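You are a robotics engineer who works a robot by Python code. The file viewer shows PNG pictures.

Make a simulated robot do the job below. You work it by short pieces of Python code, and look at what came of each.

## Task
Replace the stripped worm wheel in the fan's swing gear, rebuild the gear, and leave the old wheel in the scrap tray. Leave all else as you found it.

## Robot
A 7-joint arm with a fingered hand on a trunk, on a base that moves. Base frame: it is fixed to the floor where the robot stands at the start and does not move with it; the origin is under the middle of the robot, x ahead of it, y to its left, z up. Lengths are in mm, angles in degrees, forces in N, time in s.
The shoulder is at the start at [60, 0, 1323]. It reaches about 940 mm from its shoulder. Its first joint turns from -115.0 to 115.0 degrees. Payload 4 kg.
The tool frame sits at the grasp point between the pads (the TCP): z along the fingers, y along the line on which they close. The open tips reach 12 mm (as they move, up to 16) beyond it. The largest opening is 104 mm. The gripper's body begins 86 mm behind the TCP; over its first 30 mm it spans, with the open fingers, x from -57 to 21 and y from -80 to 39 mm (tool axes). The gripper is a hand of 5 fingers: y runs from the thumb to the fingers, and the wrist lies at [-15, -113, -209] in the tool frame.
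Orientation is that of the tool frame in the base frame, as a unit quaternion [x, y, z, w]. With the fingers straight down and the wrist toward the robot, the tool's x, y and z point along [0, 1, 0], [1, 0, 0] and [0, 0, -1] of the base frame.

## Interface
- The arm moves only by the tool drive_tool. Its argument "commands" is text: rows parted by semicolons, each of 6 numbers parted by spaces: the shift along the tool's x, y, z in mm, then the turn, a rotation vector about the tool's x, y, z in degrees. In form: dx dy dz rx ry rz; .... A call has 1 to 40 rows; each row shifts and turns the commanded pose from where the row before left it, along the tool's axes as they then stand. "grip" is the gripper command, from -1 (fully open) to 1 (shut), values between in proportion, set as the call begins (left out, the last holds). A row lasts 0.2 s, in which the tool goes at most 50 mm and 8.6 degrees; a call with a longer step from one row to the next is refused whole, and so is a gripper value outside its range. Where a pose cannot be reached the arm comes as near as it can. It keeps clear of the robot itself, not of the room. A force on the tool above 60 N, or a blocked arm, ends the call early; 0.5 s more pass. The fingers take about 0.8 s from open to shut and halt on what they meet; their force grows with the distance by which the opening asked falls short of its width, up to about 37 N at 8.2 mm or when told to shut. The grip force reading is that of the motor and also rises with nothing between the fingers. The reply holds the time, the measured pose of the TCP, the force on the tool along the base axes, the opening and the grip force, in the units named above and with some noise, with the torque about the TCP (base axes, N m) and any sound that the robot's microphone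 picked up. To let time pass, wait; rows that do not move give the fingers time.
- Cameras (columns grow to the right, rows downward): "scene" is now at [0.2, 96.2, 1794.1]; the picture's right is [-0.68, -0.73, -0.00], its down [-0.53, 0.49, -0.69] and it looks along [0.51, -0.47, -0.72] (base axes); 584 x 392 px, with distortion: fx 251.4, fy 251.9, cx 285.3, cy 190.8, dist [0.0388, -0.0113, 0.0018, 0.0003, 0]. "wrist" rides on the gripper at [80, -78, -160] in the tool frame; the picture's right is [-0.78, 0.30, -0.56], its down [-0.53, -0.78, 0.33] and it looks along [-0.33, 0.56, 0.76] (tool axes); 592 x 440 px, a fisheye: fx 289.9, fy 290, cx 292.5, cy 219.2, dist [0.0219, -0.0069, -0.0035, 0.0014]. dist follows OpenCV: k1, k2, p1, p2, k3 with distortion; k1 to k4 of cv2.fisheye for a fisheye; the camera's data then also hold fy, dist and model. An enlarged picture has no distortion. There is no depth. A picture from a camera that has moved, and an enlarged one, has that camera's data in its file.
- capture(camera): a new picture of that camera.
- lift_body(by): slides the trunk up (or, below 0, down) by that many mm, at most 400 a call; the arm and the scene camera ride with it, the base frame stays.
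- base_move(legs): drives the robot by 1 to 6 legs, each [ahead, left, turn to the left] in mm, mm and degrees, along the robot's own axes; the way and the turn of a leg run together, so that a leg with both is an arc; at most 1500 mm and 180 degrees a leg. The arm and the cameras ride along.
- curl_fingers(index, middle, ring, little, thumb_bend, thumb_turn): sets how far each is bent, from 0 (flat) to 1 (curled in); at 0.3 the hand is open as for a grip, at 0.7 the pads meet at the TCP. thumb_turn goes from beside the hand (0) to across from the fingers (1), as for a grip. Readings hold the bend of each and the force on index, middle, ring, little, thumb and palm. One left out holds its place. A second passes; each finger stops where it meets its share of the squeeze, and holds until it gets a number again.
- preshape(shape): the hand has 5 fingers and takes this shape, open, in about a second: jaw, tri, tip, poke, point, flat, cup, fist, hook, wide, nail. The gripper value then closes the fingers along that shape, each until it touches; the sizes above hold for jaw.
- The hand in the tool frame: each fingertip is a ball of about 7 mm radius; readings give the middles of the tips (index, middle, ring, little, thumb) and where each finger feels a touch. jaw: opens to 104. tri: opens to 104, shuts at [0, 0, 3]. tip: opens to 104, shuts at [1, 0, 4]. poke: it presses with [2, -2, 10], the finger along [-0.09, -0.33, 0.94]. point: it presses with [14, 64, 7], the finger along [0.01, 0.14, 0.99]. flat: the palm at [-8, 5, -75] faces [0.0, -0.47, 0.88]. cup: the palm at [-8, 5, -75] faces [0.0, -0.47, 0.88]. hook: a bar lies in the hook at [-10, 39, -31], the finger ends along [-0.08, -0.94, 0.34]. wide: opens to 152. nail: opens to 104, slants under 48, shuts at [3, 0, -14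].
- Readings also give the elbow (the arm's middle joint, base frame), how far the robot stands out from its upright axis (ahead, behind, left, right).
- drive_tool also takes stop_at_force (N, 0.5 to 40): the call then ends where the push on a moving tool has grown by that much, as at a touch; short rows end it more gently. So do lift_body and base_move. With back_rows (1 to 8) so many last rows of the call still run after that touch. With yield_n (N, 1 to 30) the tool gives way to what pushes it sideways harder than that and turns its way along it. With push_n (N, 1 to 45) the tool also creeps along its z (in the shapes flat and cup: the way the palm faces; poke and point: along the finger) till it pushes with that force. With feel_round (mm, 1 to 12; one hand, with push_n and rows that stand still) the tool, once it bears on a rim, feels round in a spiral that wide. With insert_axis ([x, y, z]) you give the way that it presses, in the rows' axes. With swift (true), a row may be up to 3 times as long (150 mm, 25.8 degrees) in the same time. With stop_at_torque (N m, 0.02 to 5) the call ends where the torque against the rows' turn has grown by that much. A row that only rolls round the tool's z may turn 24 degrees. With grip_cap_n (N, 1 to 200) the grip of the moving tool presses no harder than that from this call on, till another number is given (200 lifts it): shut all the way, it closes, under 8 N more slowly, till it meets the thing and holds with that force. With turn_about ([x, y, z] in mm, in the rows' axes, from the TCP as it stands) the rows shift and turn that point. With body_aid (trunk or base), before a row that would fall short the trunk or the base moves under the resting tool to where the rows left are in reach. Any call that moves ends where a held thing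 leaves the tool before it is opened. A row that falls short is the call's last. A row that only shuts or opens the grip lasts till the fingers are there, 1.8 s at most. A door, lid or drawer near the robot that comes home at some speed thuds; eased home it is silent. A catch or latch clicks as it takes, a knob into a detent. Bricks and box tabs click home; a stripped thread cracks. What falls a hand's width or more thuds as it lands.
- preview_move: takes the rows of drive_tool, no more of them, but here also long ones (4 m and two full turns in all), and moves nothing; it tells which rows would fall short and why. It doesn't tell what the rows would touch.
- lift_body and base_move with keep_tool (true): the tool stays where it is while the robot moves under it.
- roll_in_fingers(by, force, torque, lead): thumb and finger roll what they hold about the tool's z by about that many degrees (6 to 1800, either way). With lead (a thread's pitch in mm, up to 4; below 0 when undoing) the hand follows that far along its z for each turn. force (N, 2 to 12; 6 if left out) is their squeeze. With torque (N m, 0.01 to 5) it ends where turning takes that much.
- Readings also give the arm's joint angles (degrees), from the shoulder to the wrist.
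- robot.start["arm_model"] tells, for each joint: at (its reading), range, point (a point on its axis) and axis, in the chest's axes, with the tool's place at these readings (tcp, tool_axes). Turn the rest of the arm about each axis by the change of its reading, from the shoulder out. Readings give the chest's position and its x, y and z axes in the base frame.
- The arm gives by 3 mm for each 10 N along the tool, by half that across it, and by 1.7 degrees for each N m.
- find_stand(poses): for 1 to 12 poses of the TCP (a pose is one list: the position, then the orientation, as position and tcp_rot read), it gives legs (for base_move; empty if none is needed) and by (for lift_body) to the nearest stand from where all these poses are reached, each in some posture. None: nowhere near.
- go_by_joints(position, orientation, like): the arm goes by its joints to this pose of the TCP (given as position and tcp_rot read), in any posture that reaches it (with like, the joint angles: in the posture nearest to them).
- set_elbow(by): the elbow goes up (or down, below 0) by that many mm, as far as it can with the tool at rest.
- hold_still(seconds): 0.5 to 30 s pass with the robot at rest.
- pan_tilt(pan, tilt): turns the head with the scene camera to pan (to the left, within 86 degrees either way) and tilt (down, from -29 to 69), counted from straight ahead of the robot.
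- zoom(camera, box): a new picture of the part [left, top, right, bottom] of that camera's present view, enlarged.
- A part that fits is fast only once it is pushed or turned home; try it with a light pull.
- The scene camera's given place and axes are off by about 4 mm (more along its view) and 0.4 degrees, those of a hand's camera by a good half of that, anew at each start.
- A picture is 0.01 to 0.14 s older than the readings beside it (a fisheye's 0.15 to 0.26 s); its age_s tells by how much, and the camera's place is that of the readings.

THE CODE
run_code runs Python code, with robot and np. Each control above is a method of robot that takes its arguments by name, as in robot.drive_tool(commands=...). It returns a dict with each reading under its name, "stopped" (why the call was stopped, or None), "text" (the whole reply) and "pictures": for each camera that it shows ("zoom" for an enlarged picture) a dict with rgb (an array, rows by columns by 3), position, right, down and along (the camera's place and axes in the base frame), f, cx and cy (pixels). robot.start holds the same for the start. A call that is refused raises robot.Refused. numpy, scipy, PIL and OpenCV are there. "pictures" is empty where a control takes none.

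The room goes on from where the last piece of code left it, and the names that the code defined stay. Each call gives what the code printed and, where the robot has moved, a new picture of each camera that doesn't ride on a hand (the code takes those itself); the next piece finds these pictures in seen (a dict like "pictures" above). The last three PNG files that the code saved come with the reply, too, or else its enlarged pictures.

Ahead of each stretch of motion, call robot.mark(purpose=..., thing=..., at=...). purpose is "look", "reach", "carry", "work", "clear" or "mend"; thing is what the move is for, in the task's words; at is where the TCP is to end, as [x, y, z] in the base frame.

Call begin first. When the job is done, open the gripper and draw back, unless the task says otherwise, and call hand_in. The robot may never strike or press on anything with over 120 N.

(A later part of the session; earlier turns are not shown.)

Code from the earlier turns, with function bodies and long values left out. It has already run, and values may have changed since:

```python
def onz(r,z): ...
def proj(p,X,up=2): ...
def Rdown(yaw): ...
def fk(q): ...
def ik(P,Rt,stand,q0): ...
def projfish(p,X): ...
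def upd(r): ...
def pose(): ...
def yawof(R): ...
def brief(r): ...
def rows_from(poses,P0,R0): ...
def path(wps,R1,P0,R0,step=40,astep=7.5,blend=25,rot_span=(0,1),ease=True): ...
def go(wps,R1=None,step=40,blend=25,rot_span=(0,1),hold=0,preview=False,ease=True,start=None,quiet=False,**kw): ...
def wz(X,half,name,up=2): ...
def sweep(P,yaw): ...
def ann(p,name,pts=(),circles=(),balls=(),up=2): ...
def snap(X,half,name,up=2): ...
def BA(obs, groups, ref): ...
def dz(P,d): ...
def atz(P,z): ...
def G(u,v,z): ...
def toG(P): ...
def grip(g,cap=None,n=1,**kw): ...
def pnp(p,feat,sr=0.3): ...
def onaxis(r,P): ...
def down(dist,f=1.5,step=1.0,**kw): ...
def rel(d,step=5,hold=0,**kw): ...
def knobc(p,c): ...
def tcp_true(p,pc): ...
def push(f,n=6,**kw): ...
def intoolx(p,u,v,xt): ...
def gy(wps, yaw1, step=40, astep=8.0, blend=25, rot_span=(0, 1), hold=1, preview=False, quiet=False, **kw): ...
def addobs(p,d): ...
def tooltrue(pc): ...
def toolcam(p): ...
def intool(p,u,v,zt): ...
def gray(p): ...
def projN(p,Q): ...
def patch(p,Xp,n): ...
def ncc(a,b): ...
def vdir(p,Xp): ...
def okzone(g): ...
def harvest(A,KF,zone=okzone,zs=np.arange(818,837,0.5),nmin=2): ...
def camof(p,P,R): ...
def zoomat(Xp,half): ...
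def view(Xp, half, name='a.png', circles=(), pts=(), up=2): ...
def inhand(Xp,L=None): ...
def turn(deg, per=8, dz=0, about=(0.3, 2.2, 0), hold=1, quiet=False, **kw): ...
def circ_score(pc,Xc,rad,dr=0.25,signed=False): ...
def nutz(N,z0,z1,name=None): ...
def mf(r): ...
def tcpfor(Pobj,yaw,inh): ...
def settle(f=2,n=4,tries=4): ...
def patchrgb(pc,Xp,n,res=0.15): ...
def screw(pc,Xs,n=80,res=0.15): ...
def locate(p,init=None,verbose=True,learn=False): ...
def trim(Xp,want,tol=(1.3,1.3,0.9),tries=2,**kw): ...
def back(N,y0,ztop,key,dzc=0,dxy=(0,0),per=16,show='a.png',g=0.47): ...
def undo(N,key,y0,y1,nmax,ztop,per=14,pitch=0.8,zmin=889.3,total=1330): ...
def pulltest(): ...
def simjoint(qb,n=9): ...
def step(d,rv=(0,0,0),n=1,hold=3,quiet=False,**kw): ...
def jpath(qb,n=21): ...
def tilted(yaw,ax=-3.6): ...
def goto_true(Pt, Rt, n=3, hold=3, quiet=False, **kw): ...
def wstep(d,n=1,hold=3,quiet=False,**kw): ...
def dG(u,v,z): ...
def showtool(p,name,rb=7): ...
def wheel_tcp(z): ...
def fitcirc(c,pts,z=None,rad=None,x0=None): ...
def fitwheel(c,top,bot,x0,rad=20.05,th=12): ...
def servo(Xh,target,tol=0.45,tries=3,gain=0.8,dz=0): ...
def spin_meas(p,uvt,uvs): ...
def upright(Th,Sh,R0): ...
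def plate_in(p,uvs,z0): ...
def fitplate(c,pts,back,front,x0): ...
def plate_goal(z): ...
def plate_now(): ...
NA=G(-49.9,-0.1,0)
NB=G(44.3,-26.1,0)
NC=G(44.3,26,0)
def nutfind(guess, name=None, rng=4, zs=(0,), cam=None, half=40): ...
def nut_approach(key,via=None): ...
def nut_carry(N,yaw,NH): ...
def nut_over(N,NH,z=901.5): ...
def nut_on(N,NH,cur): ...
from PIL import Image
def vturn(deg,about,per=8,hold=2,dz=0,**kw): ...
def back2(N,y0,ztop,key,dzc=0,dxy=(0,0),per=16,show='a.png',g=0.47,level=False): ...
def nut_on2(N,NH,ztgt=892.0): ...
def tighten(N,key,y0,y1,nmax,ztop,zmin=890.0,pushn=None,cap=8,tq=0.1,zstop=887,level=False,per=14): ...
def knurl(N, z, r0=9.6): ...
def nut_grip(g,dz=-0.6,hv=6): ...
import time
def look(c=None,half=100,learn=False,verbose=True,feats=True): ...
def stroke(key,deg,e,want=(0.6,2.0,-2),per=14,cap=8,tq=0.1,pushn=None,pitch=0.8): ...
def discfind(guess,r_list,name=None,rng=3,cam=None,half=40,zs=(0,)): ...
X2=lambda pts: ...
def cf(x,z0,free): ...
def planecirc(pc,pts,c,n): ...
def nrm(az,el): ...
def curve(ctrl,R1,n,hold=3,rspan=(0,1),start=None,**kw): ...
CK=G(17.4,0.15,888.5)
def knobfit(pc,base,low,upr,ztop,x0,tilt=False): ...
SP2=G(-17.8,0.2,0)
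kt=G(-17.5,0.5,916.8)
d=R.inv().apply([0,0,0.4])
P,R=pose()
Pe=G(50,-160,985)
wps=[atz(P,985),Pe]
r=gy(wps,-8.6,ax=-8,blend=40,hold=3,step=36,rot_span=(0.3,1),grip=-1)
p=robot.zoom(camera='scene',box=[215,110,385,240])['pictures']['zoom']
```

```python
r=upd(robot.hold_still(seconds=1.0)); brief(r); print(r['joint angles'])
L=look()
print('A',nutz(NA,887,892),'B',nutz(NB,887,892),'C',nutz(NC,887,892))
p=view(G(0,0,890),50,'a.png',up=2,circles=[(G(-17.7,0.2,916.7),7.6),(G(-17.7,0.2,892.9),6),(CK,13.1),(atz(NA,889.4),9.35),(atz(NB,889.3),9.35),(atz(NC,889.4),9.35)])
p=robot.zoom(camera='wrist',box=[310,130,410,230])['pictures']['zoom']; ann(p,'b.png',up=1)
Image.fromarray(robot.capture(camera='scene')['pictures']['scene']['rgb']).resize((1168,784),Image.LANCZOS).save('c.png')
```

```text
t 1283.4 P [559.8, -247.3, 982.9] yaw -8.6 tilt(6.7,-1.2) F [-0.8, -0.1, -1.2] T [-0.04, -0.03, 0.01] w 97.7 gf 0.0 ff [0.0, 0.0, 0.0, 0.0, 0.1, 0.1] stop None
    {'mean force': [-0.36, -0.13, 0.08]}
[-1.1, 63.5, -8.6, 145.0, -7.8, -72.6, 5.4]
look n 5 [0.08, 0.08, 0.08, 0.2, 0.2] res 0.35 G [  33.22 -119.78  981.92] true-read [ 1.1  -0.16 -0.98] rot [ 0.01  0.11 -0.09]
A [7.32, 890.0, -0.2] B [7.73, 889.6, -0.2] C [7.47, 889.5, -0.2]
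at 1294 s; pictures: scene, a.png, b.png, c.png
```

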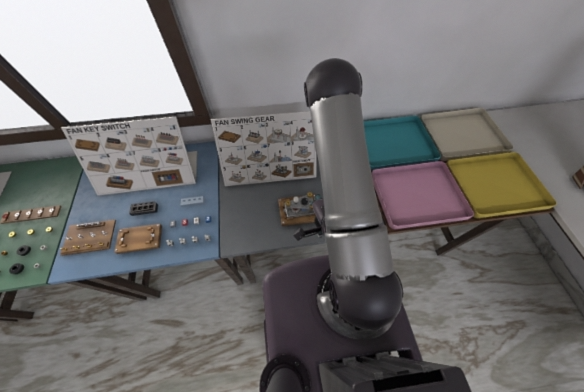

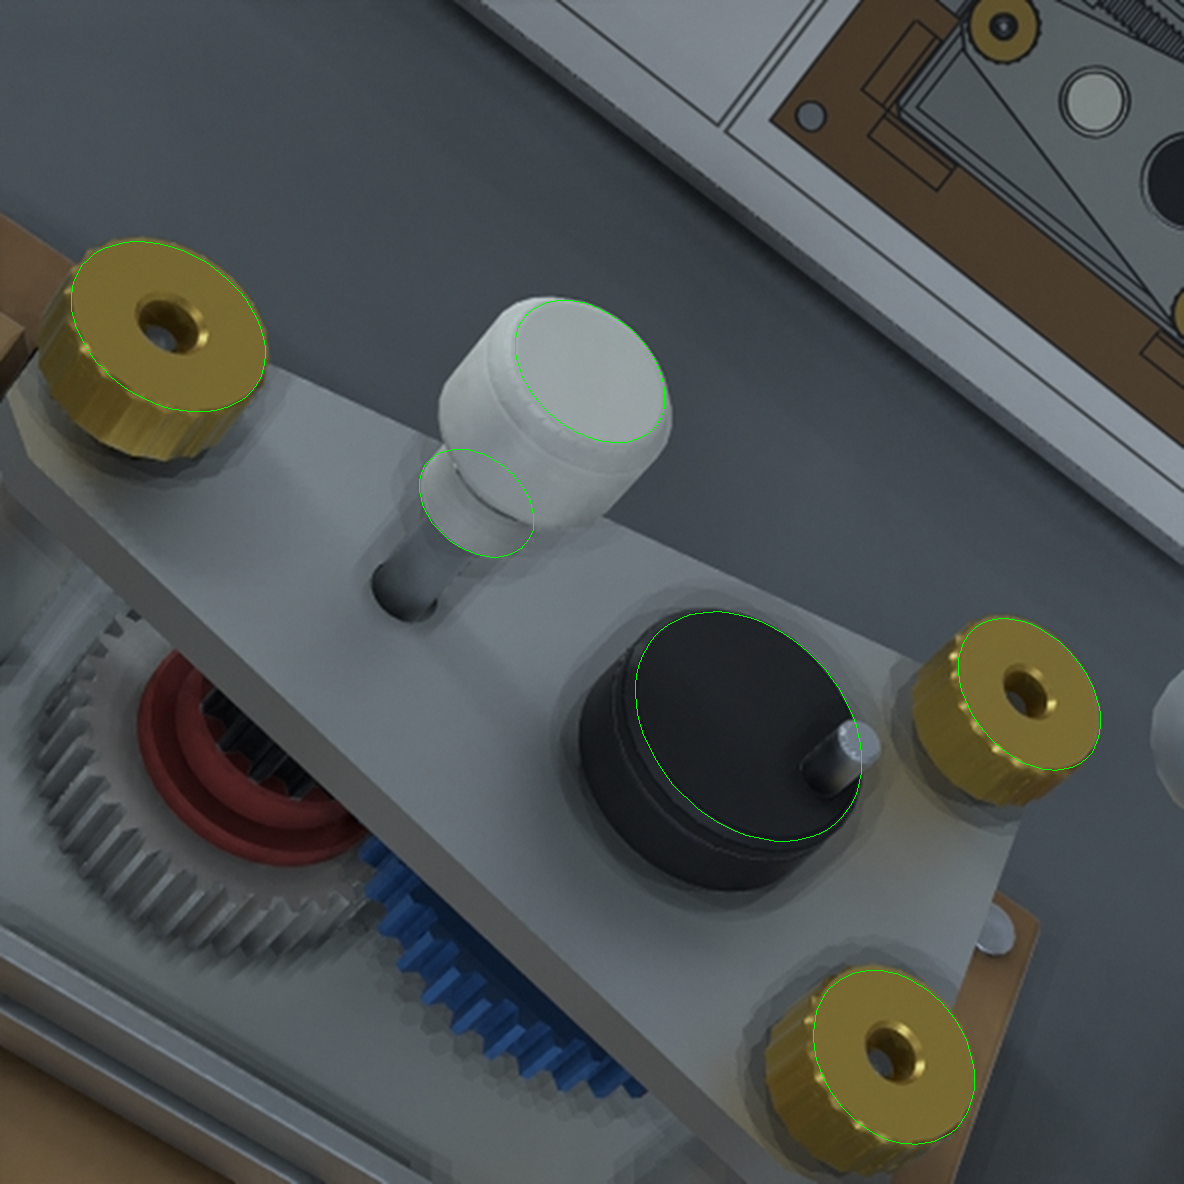

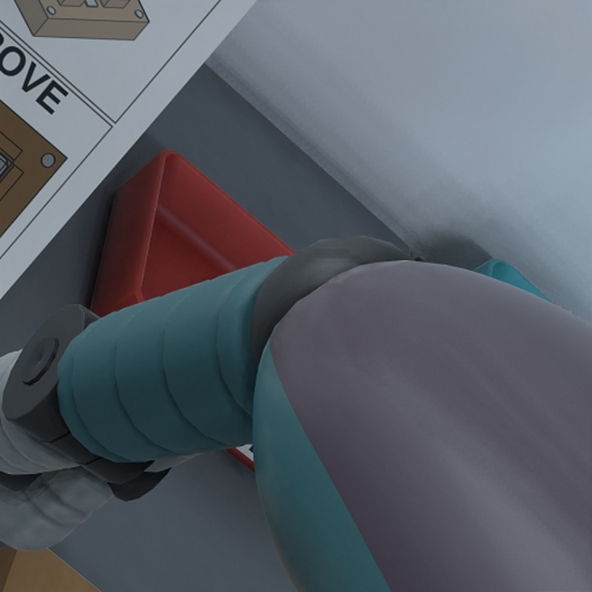

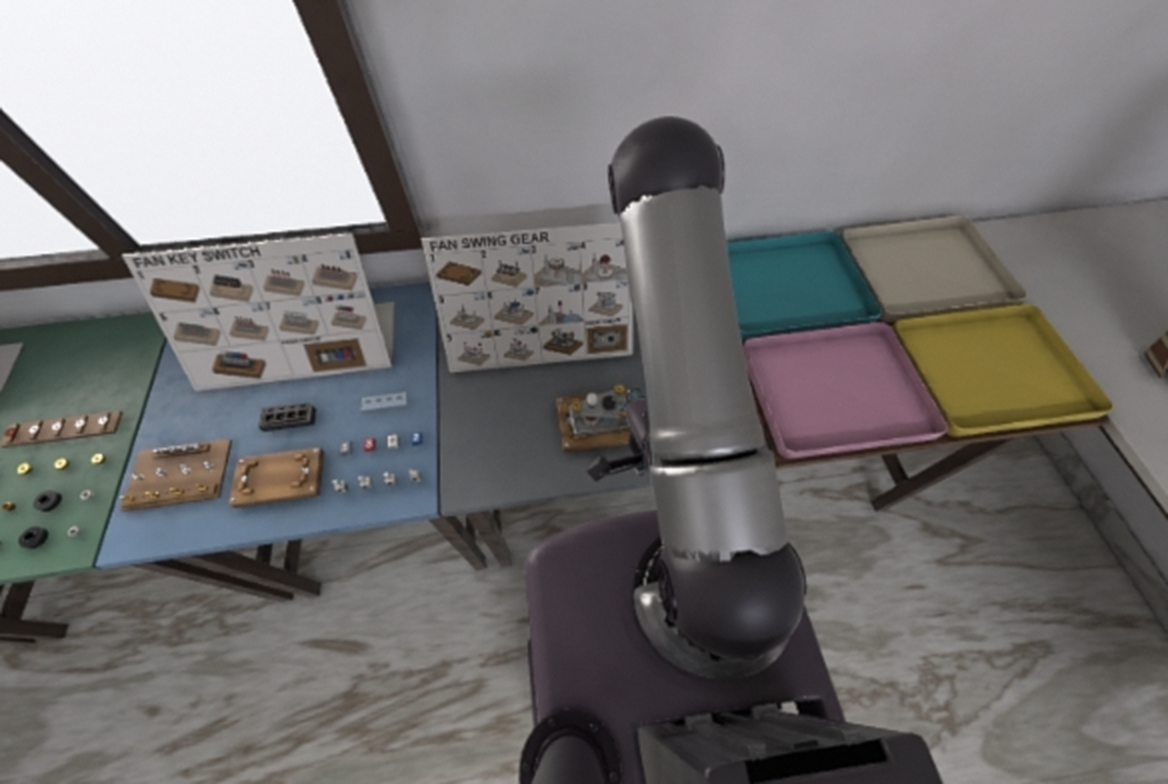

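```python
Pe=G(-170,-80,1010)
print(robot.preview_move(commands=rows_from([(Pe,tilted(-8.6,-6))],*pose()))['text'])
robot.mark(purpose='clear',thing='swing gear',at=list(Pe))
P,R=pose()
r=curve([P+dG(-60,30,15),Pe],tilted(-8.6,-6),8,hold=3); print(r['joint angles'])
time.sleep(0.4)
p=robot.zoom(camera='scene',box=[255,125,375,240])['pictures']['zoom']; ann(p,'a.png',up=2)
p=robot.zoom(camera='scene',box=[315,135,360,170])['pictures']['zoom']; ann(p,'b.png',up=1)
```

```text
every row is in reach
fingertips at the last pose, as now bent (base frame): [[691.0, -52.0, 1012.0], [688.0, -70.0, 1011.0], [615.0, -75.0, 1063.0], [610.0, -86.0, 1070.0], [573.0, -44.0, 1002.0]]
t 1299.1 P [632.1, -50.7, 1008.3] yaw -8.8 tilt(6.2,-1.0) F [0.4, 0.3, -0.9] T [-0.01, 0.01, 0.0] w 97.7 gf 0.1 ff [0.0, 0.0, 0.0, 0.0, 0.0, 0.0] stop None
    {'mean force': [-0.18, 0.17, -0.32], "joints allow a turn about the tool's z of": [310.0, -80.0]}
[-31.6, 50.3, 11.5, 131.5, 44.5, -50.1, -8.1]
at 1301 s; pictures: scene, a.png, b.png
```

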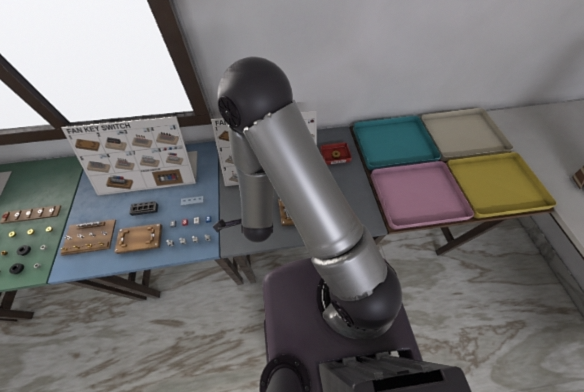

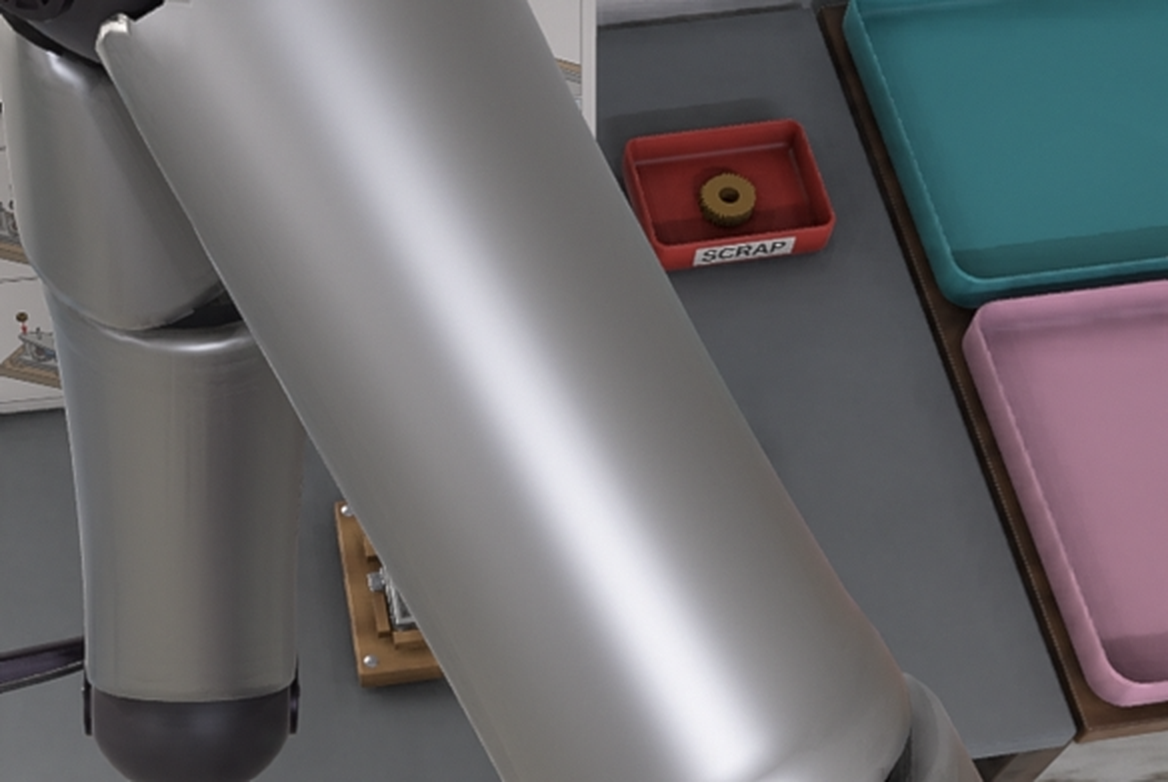

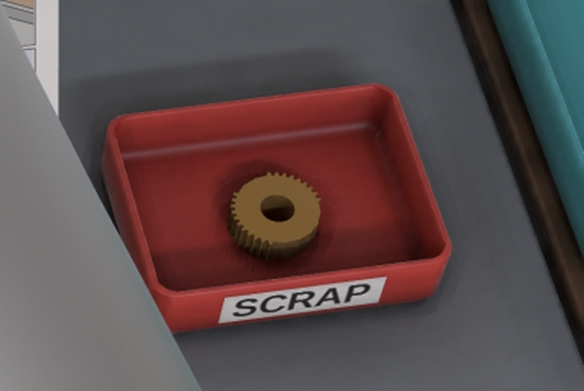

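Request:
hand_in()

```text
Handed in.
```

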